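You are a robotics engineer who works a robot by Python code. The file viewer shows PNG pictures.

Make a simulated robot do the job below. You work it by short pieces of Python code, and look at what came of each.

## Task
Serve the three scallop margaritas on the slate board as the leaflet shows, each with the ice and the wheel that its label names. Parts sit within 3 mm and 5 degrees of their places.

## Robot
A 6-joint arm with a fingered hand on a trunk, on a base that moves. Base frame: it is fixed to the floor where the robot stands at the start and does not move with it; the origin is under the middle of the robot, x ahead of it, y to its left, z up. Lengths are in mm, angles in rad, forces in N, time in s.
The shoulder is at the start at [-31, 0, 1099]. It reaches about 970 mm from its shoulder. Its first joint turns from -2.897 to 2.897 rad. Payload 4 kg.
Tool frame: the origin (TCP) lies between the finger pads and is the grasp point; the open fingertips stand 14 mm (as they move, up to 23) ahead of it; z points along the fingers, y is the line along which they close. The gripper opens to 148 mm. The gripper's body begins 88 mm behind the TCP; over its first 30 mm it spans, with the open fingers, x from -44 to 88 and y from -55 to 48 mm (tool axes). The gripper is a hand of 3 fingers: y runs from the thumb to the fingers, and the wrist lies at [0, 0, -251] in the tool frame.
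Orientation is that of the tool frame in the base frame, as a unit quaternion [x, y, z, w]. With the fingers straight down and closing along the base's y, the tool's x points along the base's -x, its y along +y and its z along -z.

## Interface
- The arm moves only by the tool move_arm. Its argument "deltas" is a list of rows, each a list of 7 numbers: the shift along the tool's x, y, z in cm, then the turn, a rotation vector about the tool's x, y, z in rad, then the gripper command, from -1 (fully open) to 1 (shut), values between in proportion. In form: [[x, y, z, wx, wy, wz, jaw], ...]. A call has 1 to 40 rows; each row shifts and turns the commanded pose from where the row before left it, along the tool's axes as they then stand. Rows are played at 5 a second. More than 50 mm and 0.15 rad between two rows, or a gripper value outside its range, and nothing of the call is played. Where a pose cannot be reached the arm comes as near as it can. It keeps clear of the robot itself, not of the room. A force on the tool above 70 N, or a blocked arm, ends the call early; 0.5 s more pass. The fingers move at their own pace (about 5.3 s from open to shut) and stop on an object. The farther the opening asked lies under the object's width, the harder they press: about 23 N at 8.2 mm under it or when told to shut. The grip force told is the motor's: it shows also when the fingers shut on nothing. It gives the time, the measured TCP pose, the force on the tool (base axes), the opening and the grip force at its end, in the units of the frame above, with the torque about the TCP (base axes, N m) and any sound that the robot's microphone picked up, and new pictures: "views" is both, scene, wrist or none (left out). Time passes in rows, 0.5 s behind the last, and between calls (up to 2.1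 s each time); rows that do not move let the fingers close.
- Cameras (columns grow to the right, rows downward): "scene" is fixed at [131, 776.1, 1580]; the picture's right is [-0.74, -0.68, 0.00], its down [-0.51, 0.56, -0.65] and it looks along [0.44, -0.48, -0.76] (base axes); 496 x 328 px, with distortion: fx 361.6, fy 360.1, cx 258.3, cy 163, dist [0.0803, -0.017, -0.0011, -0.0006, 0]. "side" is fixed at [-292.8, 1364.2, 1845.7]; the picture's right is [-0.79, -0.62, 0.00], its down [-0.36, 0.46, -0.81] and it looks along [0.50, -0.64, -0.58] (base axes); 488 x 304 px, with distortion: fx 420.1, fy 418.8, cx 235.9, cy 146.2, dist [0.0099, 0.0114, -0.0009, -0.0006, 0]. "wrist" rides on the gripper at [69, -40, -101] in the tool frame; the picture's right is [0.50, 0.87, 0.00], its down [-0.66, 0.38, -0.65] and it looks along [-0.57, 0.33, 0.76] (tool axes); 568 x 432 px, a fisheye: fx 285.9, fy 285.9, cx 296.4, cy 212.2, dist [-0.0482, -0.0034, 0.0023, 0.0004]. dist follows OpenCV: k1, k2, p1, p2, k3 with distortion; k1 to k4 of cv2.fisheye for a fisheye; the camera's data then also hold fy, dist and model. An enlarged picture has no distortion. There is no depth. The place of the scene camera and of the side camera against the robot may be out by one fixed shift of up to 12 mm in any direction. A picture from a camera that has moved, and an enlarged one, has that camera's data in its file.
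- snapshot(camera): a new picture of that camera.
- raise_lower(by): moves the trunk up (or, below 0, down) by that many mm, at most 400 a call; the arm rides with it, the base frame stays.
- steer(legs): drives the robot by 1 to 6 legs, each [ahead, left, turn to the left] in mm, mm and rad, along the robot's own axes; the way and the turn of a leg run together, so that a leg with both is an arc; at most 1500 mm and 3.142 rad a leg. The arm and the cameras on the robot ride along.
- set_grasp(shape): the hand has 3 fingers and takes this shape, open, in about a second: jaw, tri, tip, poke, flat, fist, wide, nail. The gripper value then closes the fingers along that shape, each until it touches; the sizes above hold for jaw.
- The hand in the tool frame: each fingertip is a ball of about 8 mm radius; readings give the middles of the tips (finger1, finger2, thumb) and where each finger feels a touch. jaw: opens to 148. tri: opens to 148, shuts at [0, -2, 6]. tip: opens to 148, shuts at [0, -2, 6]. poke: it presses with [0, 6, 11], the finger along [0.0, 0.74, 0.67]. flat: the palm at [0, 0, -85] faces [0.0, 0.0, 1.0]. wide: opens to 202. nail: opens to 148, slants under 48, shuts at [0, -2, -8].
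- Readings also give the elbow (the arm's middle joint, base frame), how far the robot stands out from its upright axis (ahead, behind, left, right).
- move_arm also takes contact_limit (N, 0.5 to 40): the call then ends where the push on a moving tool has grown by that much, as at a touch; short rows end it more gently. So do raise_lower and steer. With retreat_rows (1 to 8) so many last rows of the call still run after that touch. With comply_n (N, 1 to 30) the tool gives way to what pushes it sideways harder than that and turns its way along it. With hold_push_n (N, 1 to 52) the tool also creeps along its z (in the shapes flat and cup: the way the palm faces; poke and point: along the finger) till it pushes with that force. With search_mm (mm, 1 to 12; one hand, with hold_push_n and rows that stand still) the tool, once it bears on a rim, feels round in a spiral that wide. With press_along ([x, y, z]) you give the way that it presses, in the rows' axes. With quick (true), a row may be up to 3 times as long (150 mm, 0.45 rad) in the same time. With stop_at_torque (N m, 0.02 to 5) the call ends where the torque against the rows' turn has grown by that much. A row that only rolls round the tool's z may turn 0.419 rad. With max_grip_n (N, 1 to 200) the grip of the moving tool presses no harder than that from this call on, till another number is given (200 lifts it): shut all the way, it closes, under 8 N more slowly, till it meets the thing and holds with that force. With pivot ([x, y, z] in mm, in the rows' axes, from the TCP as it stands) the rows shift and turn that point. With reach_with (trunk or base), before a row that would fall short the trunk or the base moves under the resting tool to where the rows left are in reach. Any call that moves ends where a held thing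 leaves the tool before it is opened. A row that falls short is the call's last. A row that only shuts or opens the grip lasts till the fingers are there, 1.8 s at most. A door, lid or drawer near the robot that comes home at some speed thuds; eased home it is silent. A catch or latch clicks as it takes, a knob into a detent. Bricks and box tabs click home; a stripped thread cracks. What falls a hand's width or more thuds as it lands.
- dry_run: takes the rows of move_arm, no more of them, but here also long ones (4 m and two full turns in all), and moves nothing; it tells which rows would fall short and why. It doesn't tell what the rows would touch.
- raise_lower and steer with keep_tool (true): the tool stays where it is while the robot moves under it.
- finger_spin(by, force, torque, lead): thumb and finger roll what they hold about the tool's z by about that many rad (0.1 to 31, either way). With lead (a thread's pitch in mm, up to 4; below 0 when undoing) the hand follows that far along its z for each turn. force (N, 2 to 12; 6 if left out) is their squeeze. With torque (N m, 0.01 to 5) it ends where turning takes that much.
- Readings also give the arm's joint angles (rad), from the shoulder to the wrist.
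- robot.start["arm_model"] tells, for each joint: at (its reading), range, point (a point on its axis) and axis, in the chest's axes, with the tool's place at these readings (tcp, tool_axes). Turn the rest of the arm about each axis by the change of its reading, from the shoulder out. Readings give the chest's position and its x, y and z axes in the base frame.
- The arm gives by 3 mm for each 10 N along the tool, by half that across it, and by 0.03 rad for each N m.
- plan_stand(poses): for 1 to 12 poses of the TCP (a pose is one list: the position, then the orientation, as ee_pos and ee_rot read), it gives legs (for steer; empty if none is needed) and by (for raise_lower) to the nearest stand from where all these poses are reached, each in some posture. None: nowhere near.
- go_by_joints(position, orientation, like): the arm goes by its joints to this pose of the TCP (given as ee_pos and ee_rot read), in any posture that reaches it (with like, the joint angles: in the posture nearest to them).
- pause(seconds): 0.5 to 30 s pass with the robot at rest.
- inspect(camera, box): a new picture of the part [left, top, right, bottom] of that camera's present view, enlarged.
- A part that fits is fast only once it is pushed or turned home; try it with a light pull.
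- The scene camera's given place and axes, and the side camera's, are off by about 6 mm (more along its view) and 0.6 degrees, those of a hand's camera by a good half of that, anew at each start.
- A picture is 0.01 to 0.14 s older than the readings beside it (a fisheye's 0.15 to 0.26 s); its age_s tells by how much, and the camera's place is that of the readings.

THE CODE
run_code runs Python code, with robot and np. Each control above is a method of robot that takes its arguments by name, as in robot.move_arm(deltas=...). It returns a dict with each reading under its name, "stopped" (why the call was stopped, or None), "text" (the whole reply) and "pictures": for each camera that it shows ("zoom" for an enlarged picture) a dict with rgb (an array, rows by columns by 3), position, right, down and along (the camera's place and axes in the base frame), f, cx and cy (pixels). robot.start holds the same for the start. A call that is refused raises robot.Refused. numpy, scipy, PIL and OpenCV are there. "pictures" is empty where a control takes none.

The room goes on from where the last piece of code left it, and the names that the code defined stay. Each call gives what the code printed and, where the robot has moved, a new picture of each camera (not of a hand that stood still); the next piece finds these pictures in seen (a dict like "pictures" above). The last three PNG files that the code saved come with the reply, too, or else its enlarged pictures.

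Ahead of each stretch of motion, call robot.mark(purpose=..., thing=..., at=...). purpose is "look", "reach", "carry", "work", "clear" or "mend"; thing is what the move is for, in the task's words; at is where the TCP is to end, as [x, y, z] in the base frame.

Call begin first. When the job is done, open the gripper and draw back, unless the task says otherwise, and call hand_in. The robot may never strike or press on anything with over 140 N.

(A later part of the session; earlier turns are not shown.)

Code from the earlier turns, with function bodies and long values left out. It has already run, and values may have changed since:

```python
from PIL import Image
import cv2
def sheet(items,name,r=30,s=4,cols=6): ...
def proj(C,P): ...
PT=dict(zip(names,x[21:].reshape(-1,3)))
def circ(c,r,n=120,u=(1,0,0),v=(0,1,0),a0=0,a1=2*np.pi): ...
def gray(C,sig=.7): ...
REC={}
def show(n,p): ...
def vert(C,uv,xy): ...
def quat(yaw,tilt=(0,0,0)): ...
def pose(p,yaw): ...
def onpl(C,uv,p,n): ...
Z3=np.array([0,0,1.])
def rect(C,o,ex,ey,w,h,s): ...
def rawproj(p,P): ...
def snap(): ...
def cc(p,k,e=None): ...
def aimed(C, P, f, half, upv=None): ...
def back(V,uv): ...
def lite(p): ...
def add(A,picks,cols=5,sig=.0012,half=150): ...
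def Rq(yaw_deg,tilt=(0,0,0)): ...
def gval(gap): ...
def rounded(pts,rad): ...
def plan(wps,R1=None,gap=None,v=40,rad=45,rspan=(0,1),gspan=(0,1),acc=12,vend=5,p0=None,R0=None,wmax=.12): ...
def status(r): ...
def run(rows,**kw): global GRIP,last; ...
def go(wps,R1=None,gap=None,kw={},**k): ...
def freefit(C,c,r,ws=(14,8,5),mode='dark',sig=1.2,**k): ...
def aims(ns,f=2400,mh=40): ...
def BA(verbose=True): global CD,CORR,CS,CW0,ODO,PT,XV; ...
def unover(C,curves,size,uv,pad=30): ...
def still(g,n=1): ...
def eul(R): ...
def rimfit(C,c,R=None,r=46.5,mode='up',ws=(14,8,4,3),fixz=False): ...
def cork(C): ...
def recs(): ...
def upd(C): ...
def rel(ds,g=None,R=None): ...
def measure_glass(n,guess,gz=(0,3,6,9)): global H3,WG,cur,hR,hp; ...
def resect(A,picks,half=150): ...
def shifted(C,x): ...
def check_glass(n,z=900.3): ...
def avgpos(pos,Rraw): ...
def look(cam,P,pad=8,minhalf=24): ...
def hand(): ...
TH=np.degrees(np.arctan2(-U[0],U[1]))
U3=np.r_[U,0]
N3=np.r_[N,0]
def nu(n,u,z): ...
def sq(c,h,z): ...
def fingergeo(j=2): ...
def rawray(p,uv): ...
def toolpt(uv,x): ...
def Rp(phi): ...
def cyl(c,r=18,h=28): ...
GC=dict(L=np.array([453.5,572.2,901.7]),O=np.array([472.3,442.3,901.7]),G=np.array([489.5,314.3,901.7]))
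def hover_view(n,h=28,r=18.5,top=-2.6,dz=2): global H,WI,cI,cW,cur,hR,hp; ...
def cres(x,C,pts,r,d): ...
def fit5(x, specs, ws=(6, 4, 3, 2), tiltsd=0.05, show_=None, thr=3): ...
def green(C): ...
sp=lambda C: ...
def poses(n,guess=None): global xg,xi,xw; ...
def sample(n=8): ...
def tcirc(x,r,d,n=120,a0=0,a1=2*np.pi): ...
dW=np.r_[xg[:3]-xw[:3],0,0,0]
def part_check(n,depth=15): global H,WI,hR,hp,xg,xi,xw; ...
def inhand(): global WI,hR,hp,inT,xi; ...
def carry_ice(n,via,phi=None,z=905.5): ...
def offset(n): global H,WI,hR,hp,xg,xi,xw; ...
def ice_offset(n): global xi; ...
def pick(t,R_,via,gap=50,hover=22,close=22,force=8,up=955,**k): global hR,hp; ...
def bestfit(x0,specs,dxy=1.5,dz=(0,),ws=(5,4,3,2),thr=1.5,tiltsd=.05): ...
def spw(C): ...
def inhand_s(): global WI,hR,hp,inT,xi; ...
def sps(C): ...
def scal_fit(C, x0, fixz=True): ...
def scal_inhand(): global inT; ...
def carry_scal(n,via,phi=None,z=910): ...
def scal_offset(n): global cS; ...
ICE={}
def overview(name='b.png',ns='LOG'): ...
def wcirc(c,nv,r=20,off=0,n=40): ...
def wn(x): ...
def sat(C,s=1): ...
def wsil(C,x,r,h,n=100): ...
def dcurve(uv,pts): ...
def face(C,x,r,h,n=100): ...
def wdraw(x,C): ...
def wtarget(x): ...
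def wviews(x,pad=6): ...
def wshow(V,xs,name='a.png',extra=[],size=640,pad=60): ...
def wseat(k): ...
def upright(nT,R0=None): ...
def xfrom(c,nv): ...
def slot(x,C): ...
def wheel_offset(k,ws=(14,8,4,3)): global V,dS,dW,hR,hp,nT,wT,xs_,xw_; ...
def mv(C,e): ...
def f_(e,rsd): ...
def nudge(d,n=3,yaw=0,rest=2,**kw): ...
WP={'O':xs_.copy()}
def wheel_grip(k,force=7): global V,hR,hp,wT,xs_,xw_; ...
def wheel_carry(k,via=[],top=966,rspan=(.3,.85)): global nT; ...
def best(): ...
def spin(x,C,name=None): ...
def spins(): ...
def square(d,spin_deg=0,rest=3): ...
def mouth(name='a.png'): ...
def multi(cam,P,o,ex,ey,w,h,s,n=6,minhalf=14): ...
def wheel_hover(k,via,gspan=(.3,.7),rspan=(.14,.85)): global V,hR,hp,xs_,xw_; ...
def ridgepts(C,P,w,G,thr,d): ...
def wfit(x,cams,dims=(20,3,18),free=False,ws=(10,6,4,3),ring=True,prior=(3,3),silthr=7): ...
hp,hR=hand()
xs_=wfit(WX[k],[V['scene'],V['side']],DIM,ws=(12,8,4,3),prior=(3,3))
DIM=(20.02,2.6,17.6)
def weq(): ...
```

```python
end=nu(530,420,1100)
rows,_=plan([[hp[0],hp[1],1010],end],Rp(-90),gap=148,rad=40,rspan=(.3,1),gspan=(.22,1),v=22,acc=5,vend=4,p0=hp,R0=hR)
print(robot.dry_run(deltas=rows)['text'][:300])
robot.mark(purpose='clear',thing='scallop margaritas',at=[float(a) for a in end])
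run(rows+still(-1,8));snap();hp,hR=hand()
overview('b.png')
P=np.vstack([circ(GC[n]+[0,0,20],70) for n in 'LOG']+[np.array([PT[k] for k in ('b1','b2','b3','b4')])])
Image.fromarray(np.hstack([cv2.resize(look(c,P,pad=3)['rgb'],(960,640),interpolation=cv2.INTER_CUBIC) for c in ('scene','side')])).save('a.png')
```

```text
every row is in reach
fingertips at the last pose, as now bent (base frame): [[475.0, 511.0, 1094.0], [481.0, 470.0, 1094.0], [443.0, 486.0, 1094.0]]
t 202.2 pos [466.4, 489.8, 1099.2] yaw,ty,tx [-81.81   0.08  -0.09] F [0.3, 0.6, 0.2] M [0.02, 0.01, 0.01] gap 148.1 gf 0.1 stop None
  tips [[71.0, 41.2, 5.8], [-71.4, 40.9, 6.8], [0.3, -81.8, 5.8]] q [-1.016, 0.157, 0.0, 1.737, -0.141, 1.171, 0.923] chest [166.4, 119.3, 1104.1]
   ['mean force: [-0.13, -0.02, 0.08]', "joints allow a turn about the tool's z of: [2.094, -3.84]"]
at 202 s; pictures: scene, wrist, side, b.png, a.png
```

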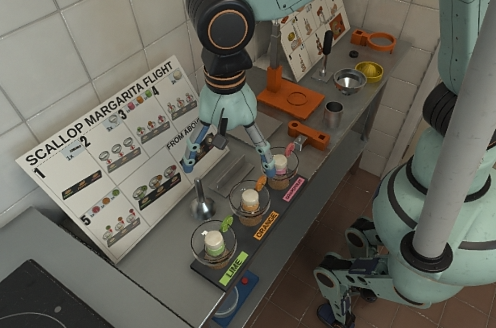

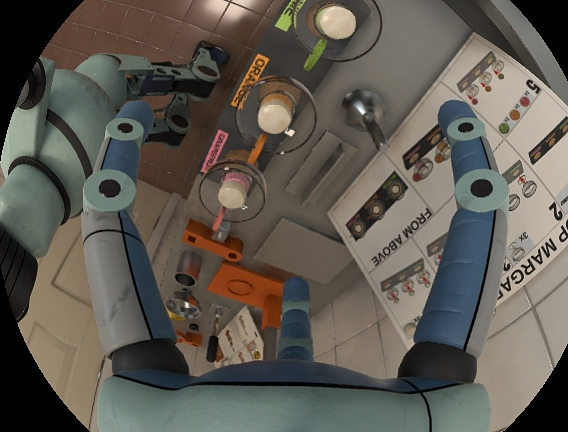

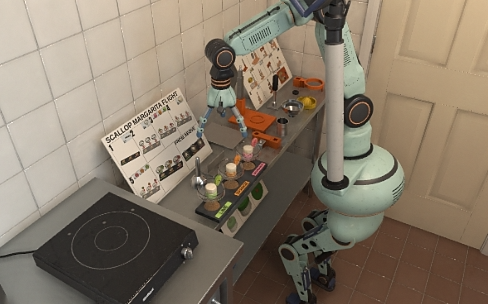

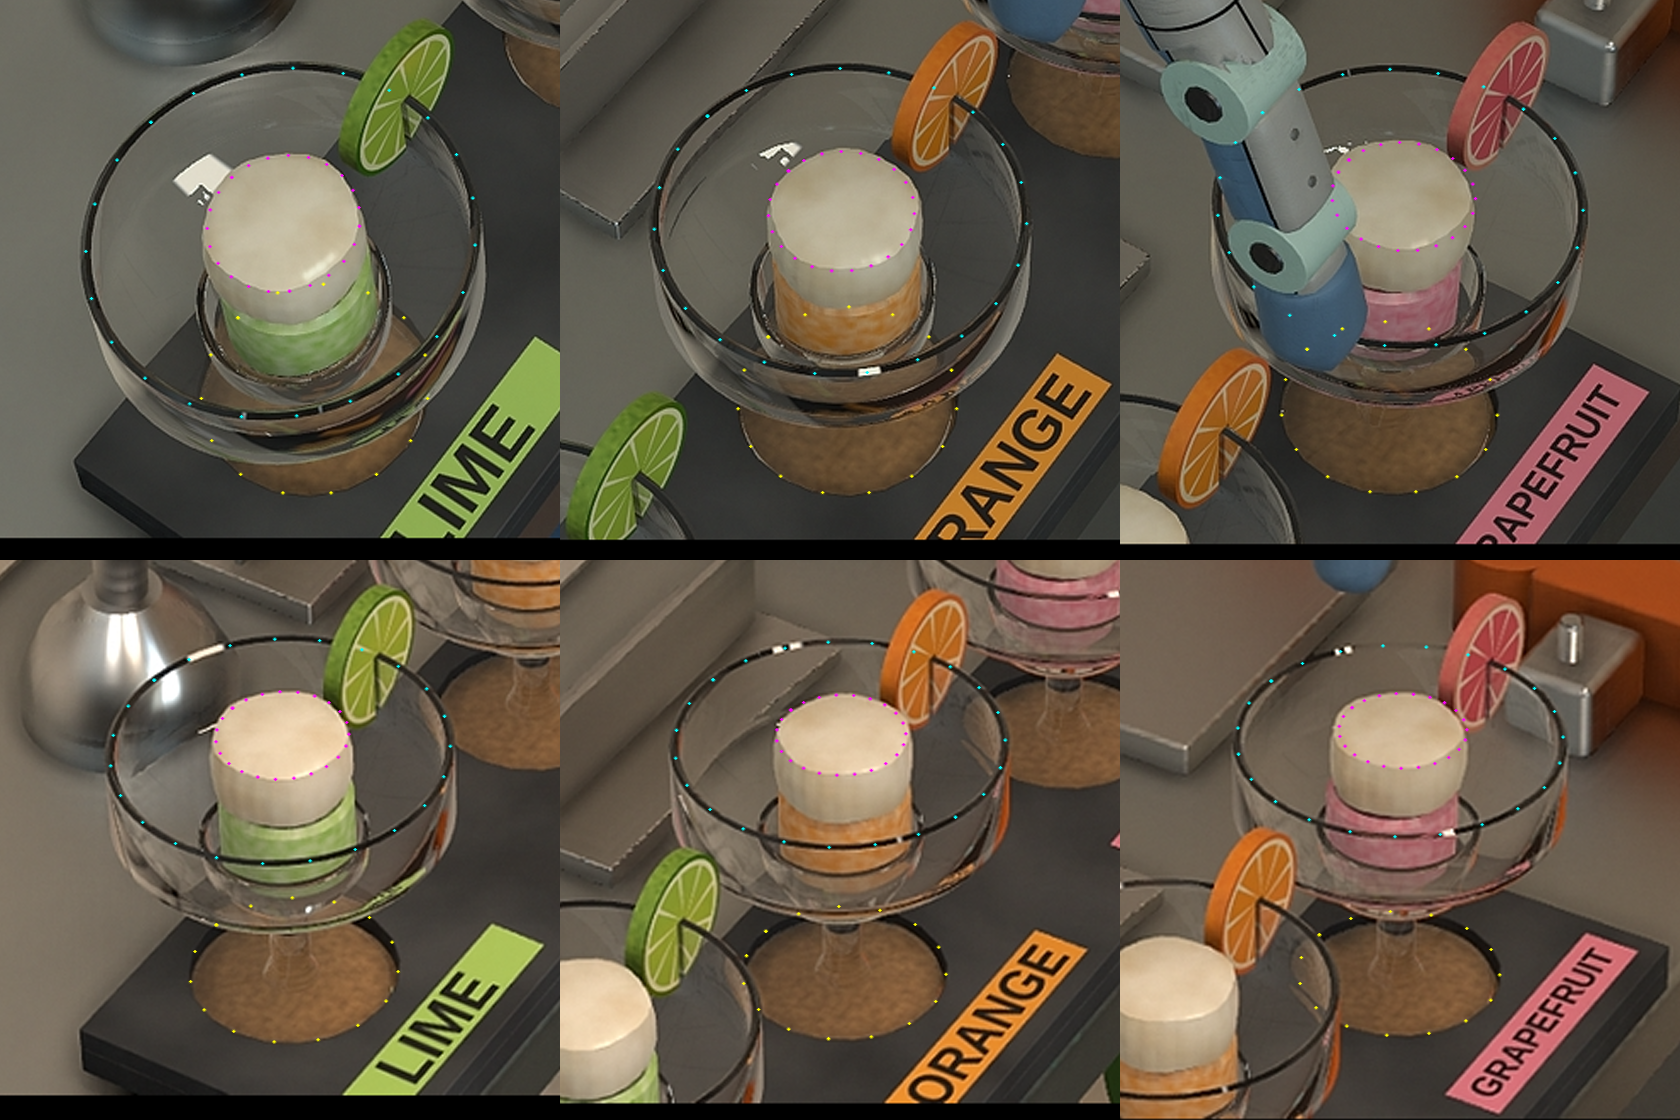

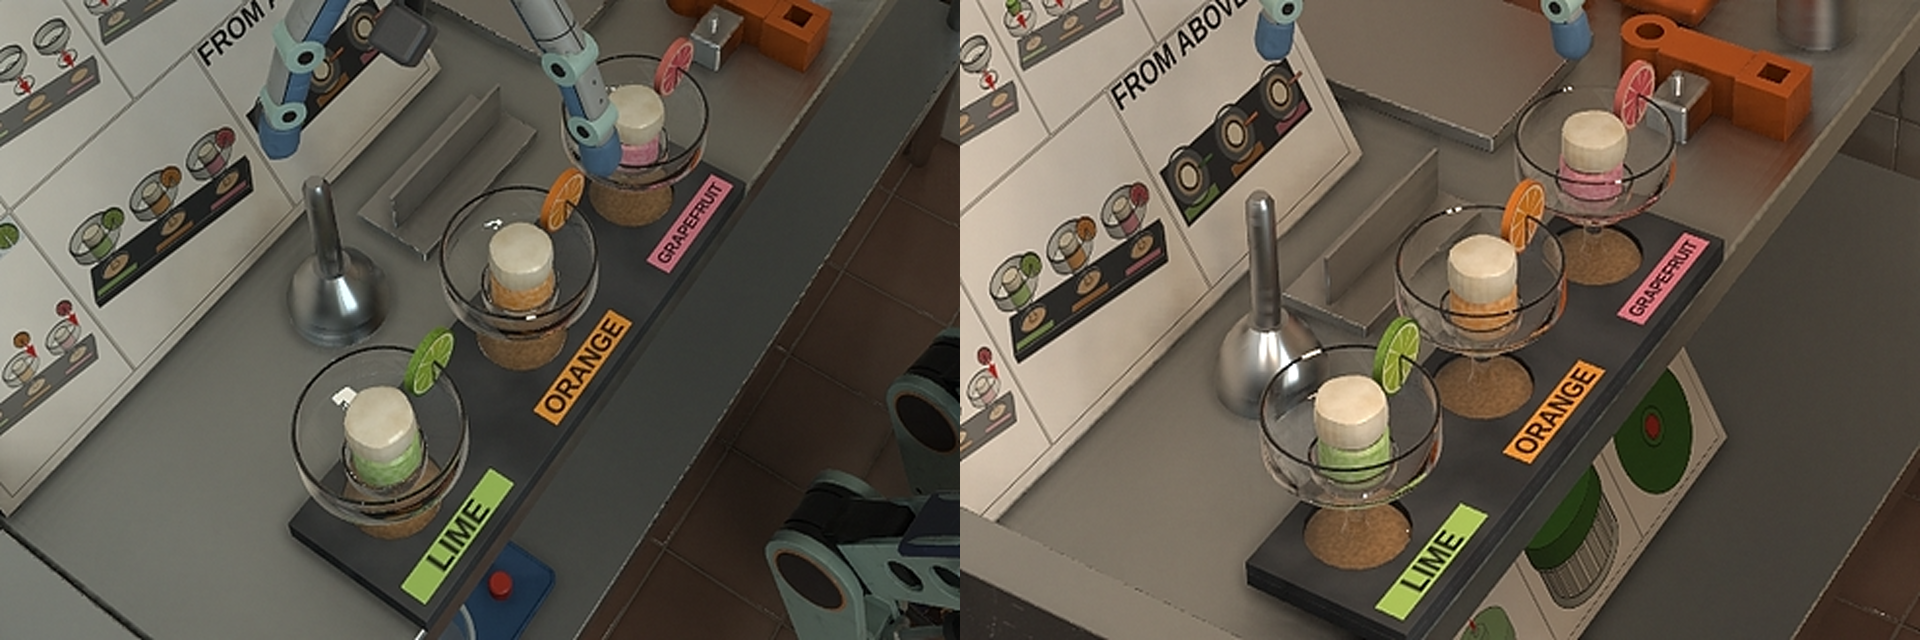

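```python
M=np.array([N3,U3,Z3]);ims=[]
for k in 'LOG':
    print('==',k)
    Hh={c:look(c,circ(GC[k],48),pad=5) for c in ('scene','side')}
    g=fit5([*GC[k],0,0],[(C,gray(C,1),45.75,0,'dark',None) for C in Hh.values()],ws=(8,5,3,3))
    Vv=wviews(WP[k]);x=wfit(WP[k],[Vv['scene'],Vv['side']],DIM,ws=(8,6,4,3))
    sc=[scal_fit(C,np.r_[GC[k][:2],904.3])[0] for C in Hh.values()]
    print('glass-recess',(M@(g[:3]-REC[k]))[:2].round(1),'| wheel-place',(M@(x[:3]-np.r_[REC[k][:2],899.5]+45.75*U3)).round(1),'yaw',round(x[3]+90-TH,1),'lean',round(x[4],1),'| since release',(x[:5]-WP[k][:5]).round(1),'| scallop-recess',[(M@(s-REC[k]))[:2].round(1) for s in sc],'| ice-recess',(M@(ICE[k]-REC[k]))[:2].round(1))
    Cw=look('wrist',np.vstack([circ(GC[k],50),wcirc(x[:3],wn(x),22)]),pad=4);ims.append(cv2.resize(Cw['rgb'],(640,640),interpolation=cv2.INTER_CUBIC))
Image.fromarray(np.hstack(ims)).save('a.png')
it=[]
for n in ['L2','L3','O2','G3','G4','b2','b3','b4','r1','r2','hole','sq']:
    C=look('scene',np.array([PT[n]]),minhalf=27);it.append((n,C,np.ravel(proj(C,PT[n]))))
sheet(it,'b.png',r=35,s=4,cols=6)
```

```text
== L
fit [452.84 573.53 901.13] tilt deg [-0.09 -0.2 ] [(96, -0.01), (94, -0.01)]
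wheel [459.82 528.21 899.51 -80.78   0.12  20.02   2.6   17.6 ] [('s', 94, 0.07), ('r', 93, 0.04), ('s', 72, 0.19), ('r', 89, 0.1)]
glass-recess [-0.4  1.9] | wheel-place [0.3 1.8 0. ] yaw 1.3 lean 0.1 | since release [-0.1 -0.  -0.1 -0.2 -0.3] | scallop-recess [array([ 0.8, -0.1]), array([0.6, 0.4])] | ice-recess [-0.3 -0.3]
== O
fit [471.98 442.49 901.42] tilt deg [-0.11 -0.02] [(96, 0.01), (95, -0.16)]
wheel [478.34 396.47 899.29 -82.47   0.11  20.02   2.6   17.6 ] [('s', 86, 0.07), ('r', 92, 0.05), ('s', 76, 0.19), ('r', 82, 0.05)]
glass-recess [ 0.5 -0.2] | wheel-place [ 0.5 -0.9 -0.2] yaw -0.4 lean 0.1 | since release [ 0.1 -0.3 -0.3 -0.3 -0.3] | scallop-recess [array([-0.5, -1. ]), array([-0.8, -0.6])] | ice-recess [-0.1 -1.6]
== G
fit [490.09 314.04 901.39] tilt deg [-0.06 -0.11] [(85, 0.0), (95, 0.0)]
wheel [494.94 268.43 900.04 -84.1    0.04  20.02   2.6   17.6 ] [('s', 34, 0.06), ('r', 91, 0.1), ('s', 18, 0.23), ('r', 91, 0.11)]
glass-recess [0.8 0.3] | wheel-place [-0.7  0.3  0.5] yaw -2.0 lean 0.0 | since release [-0.2  0.1  0.2 -0.2 -0.2] | scallop-recess [array([ 1.3, -0.1]), array([1.4, 0.4])] | ice-recess [2.3 1.3]
at 202 s; pictures: a.png, b.png
```

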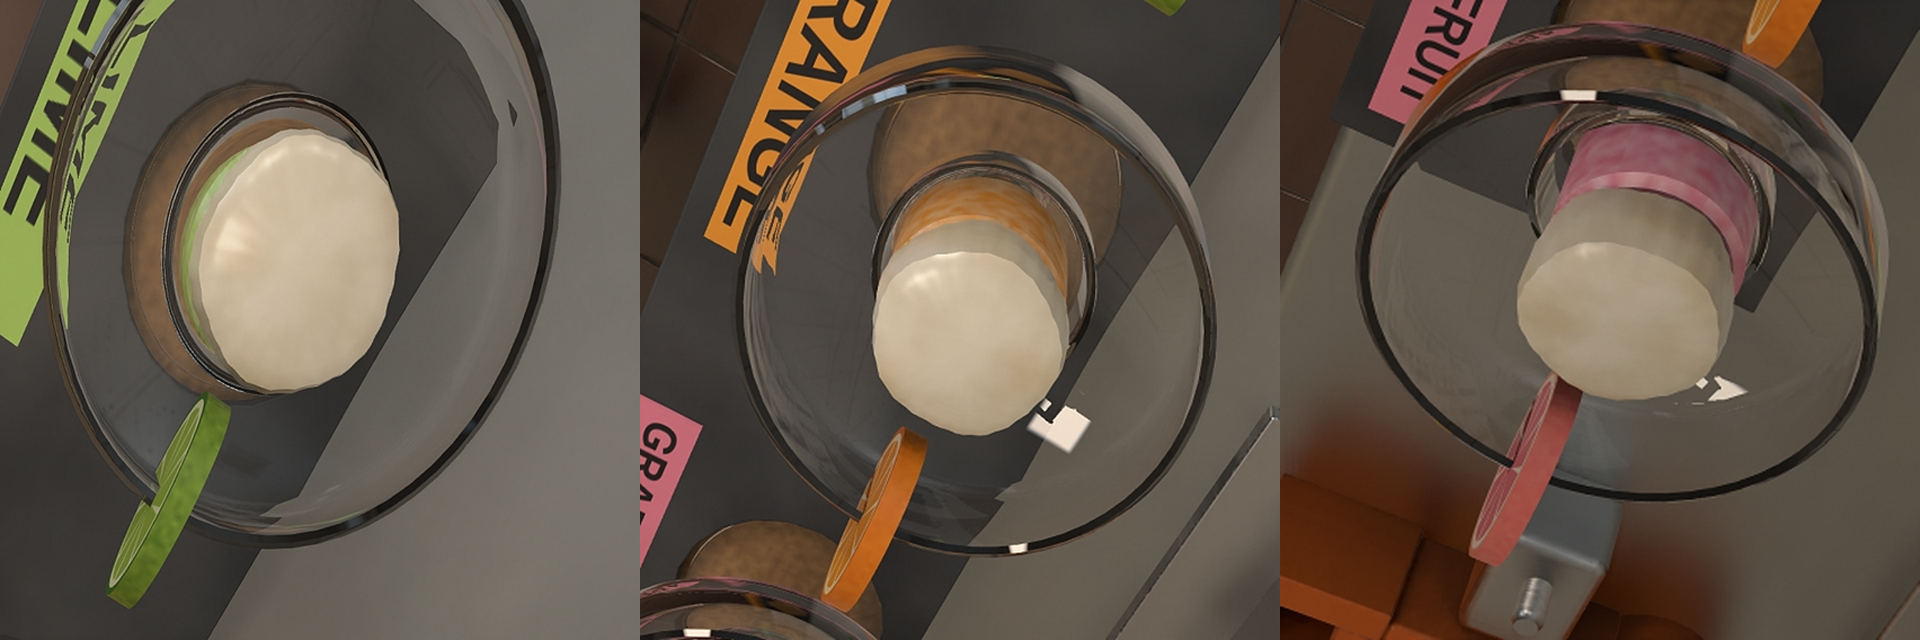

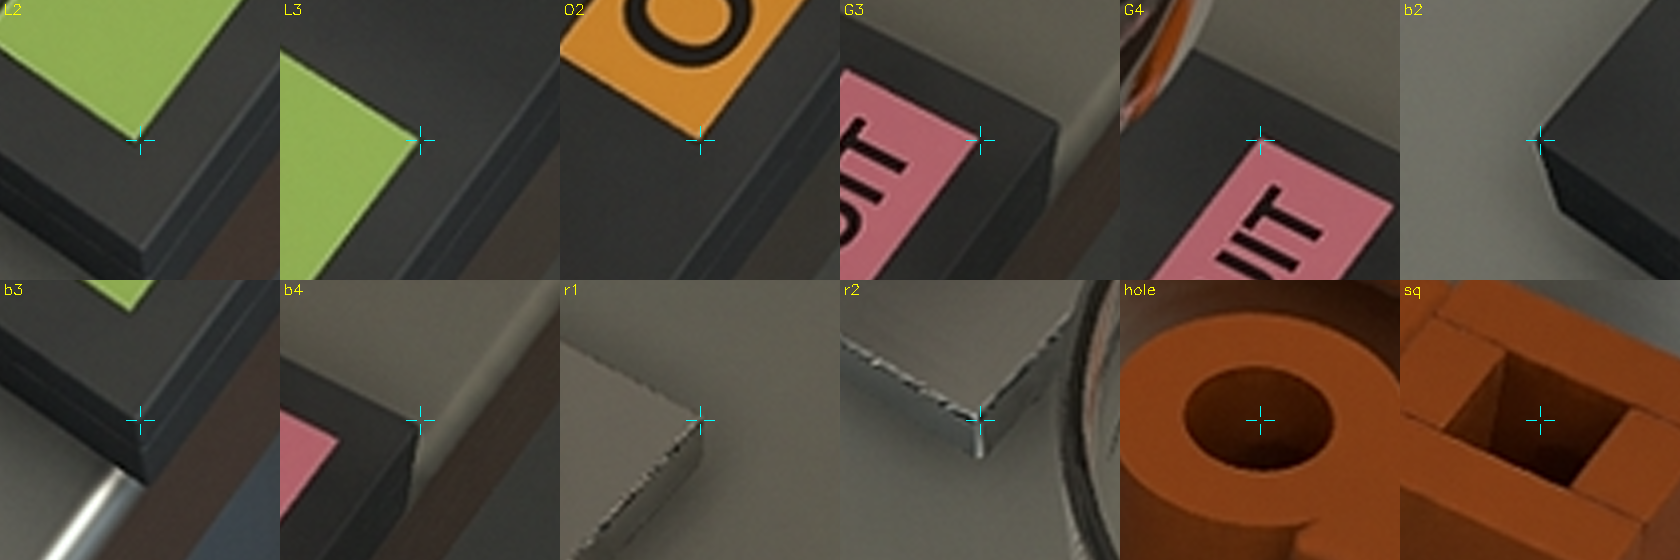

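Request:
hand_in()

```text
Handed in.
```

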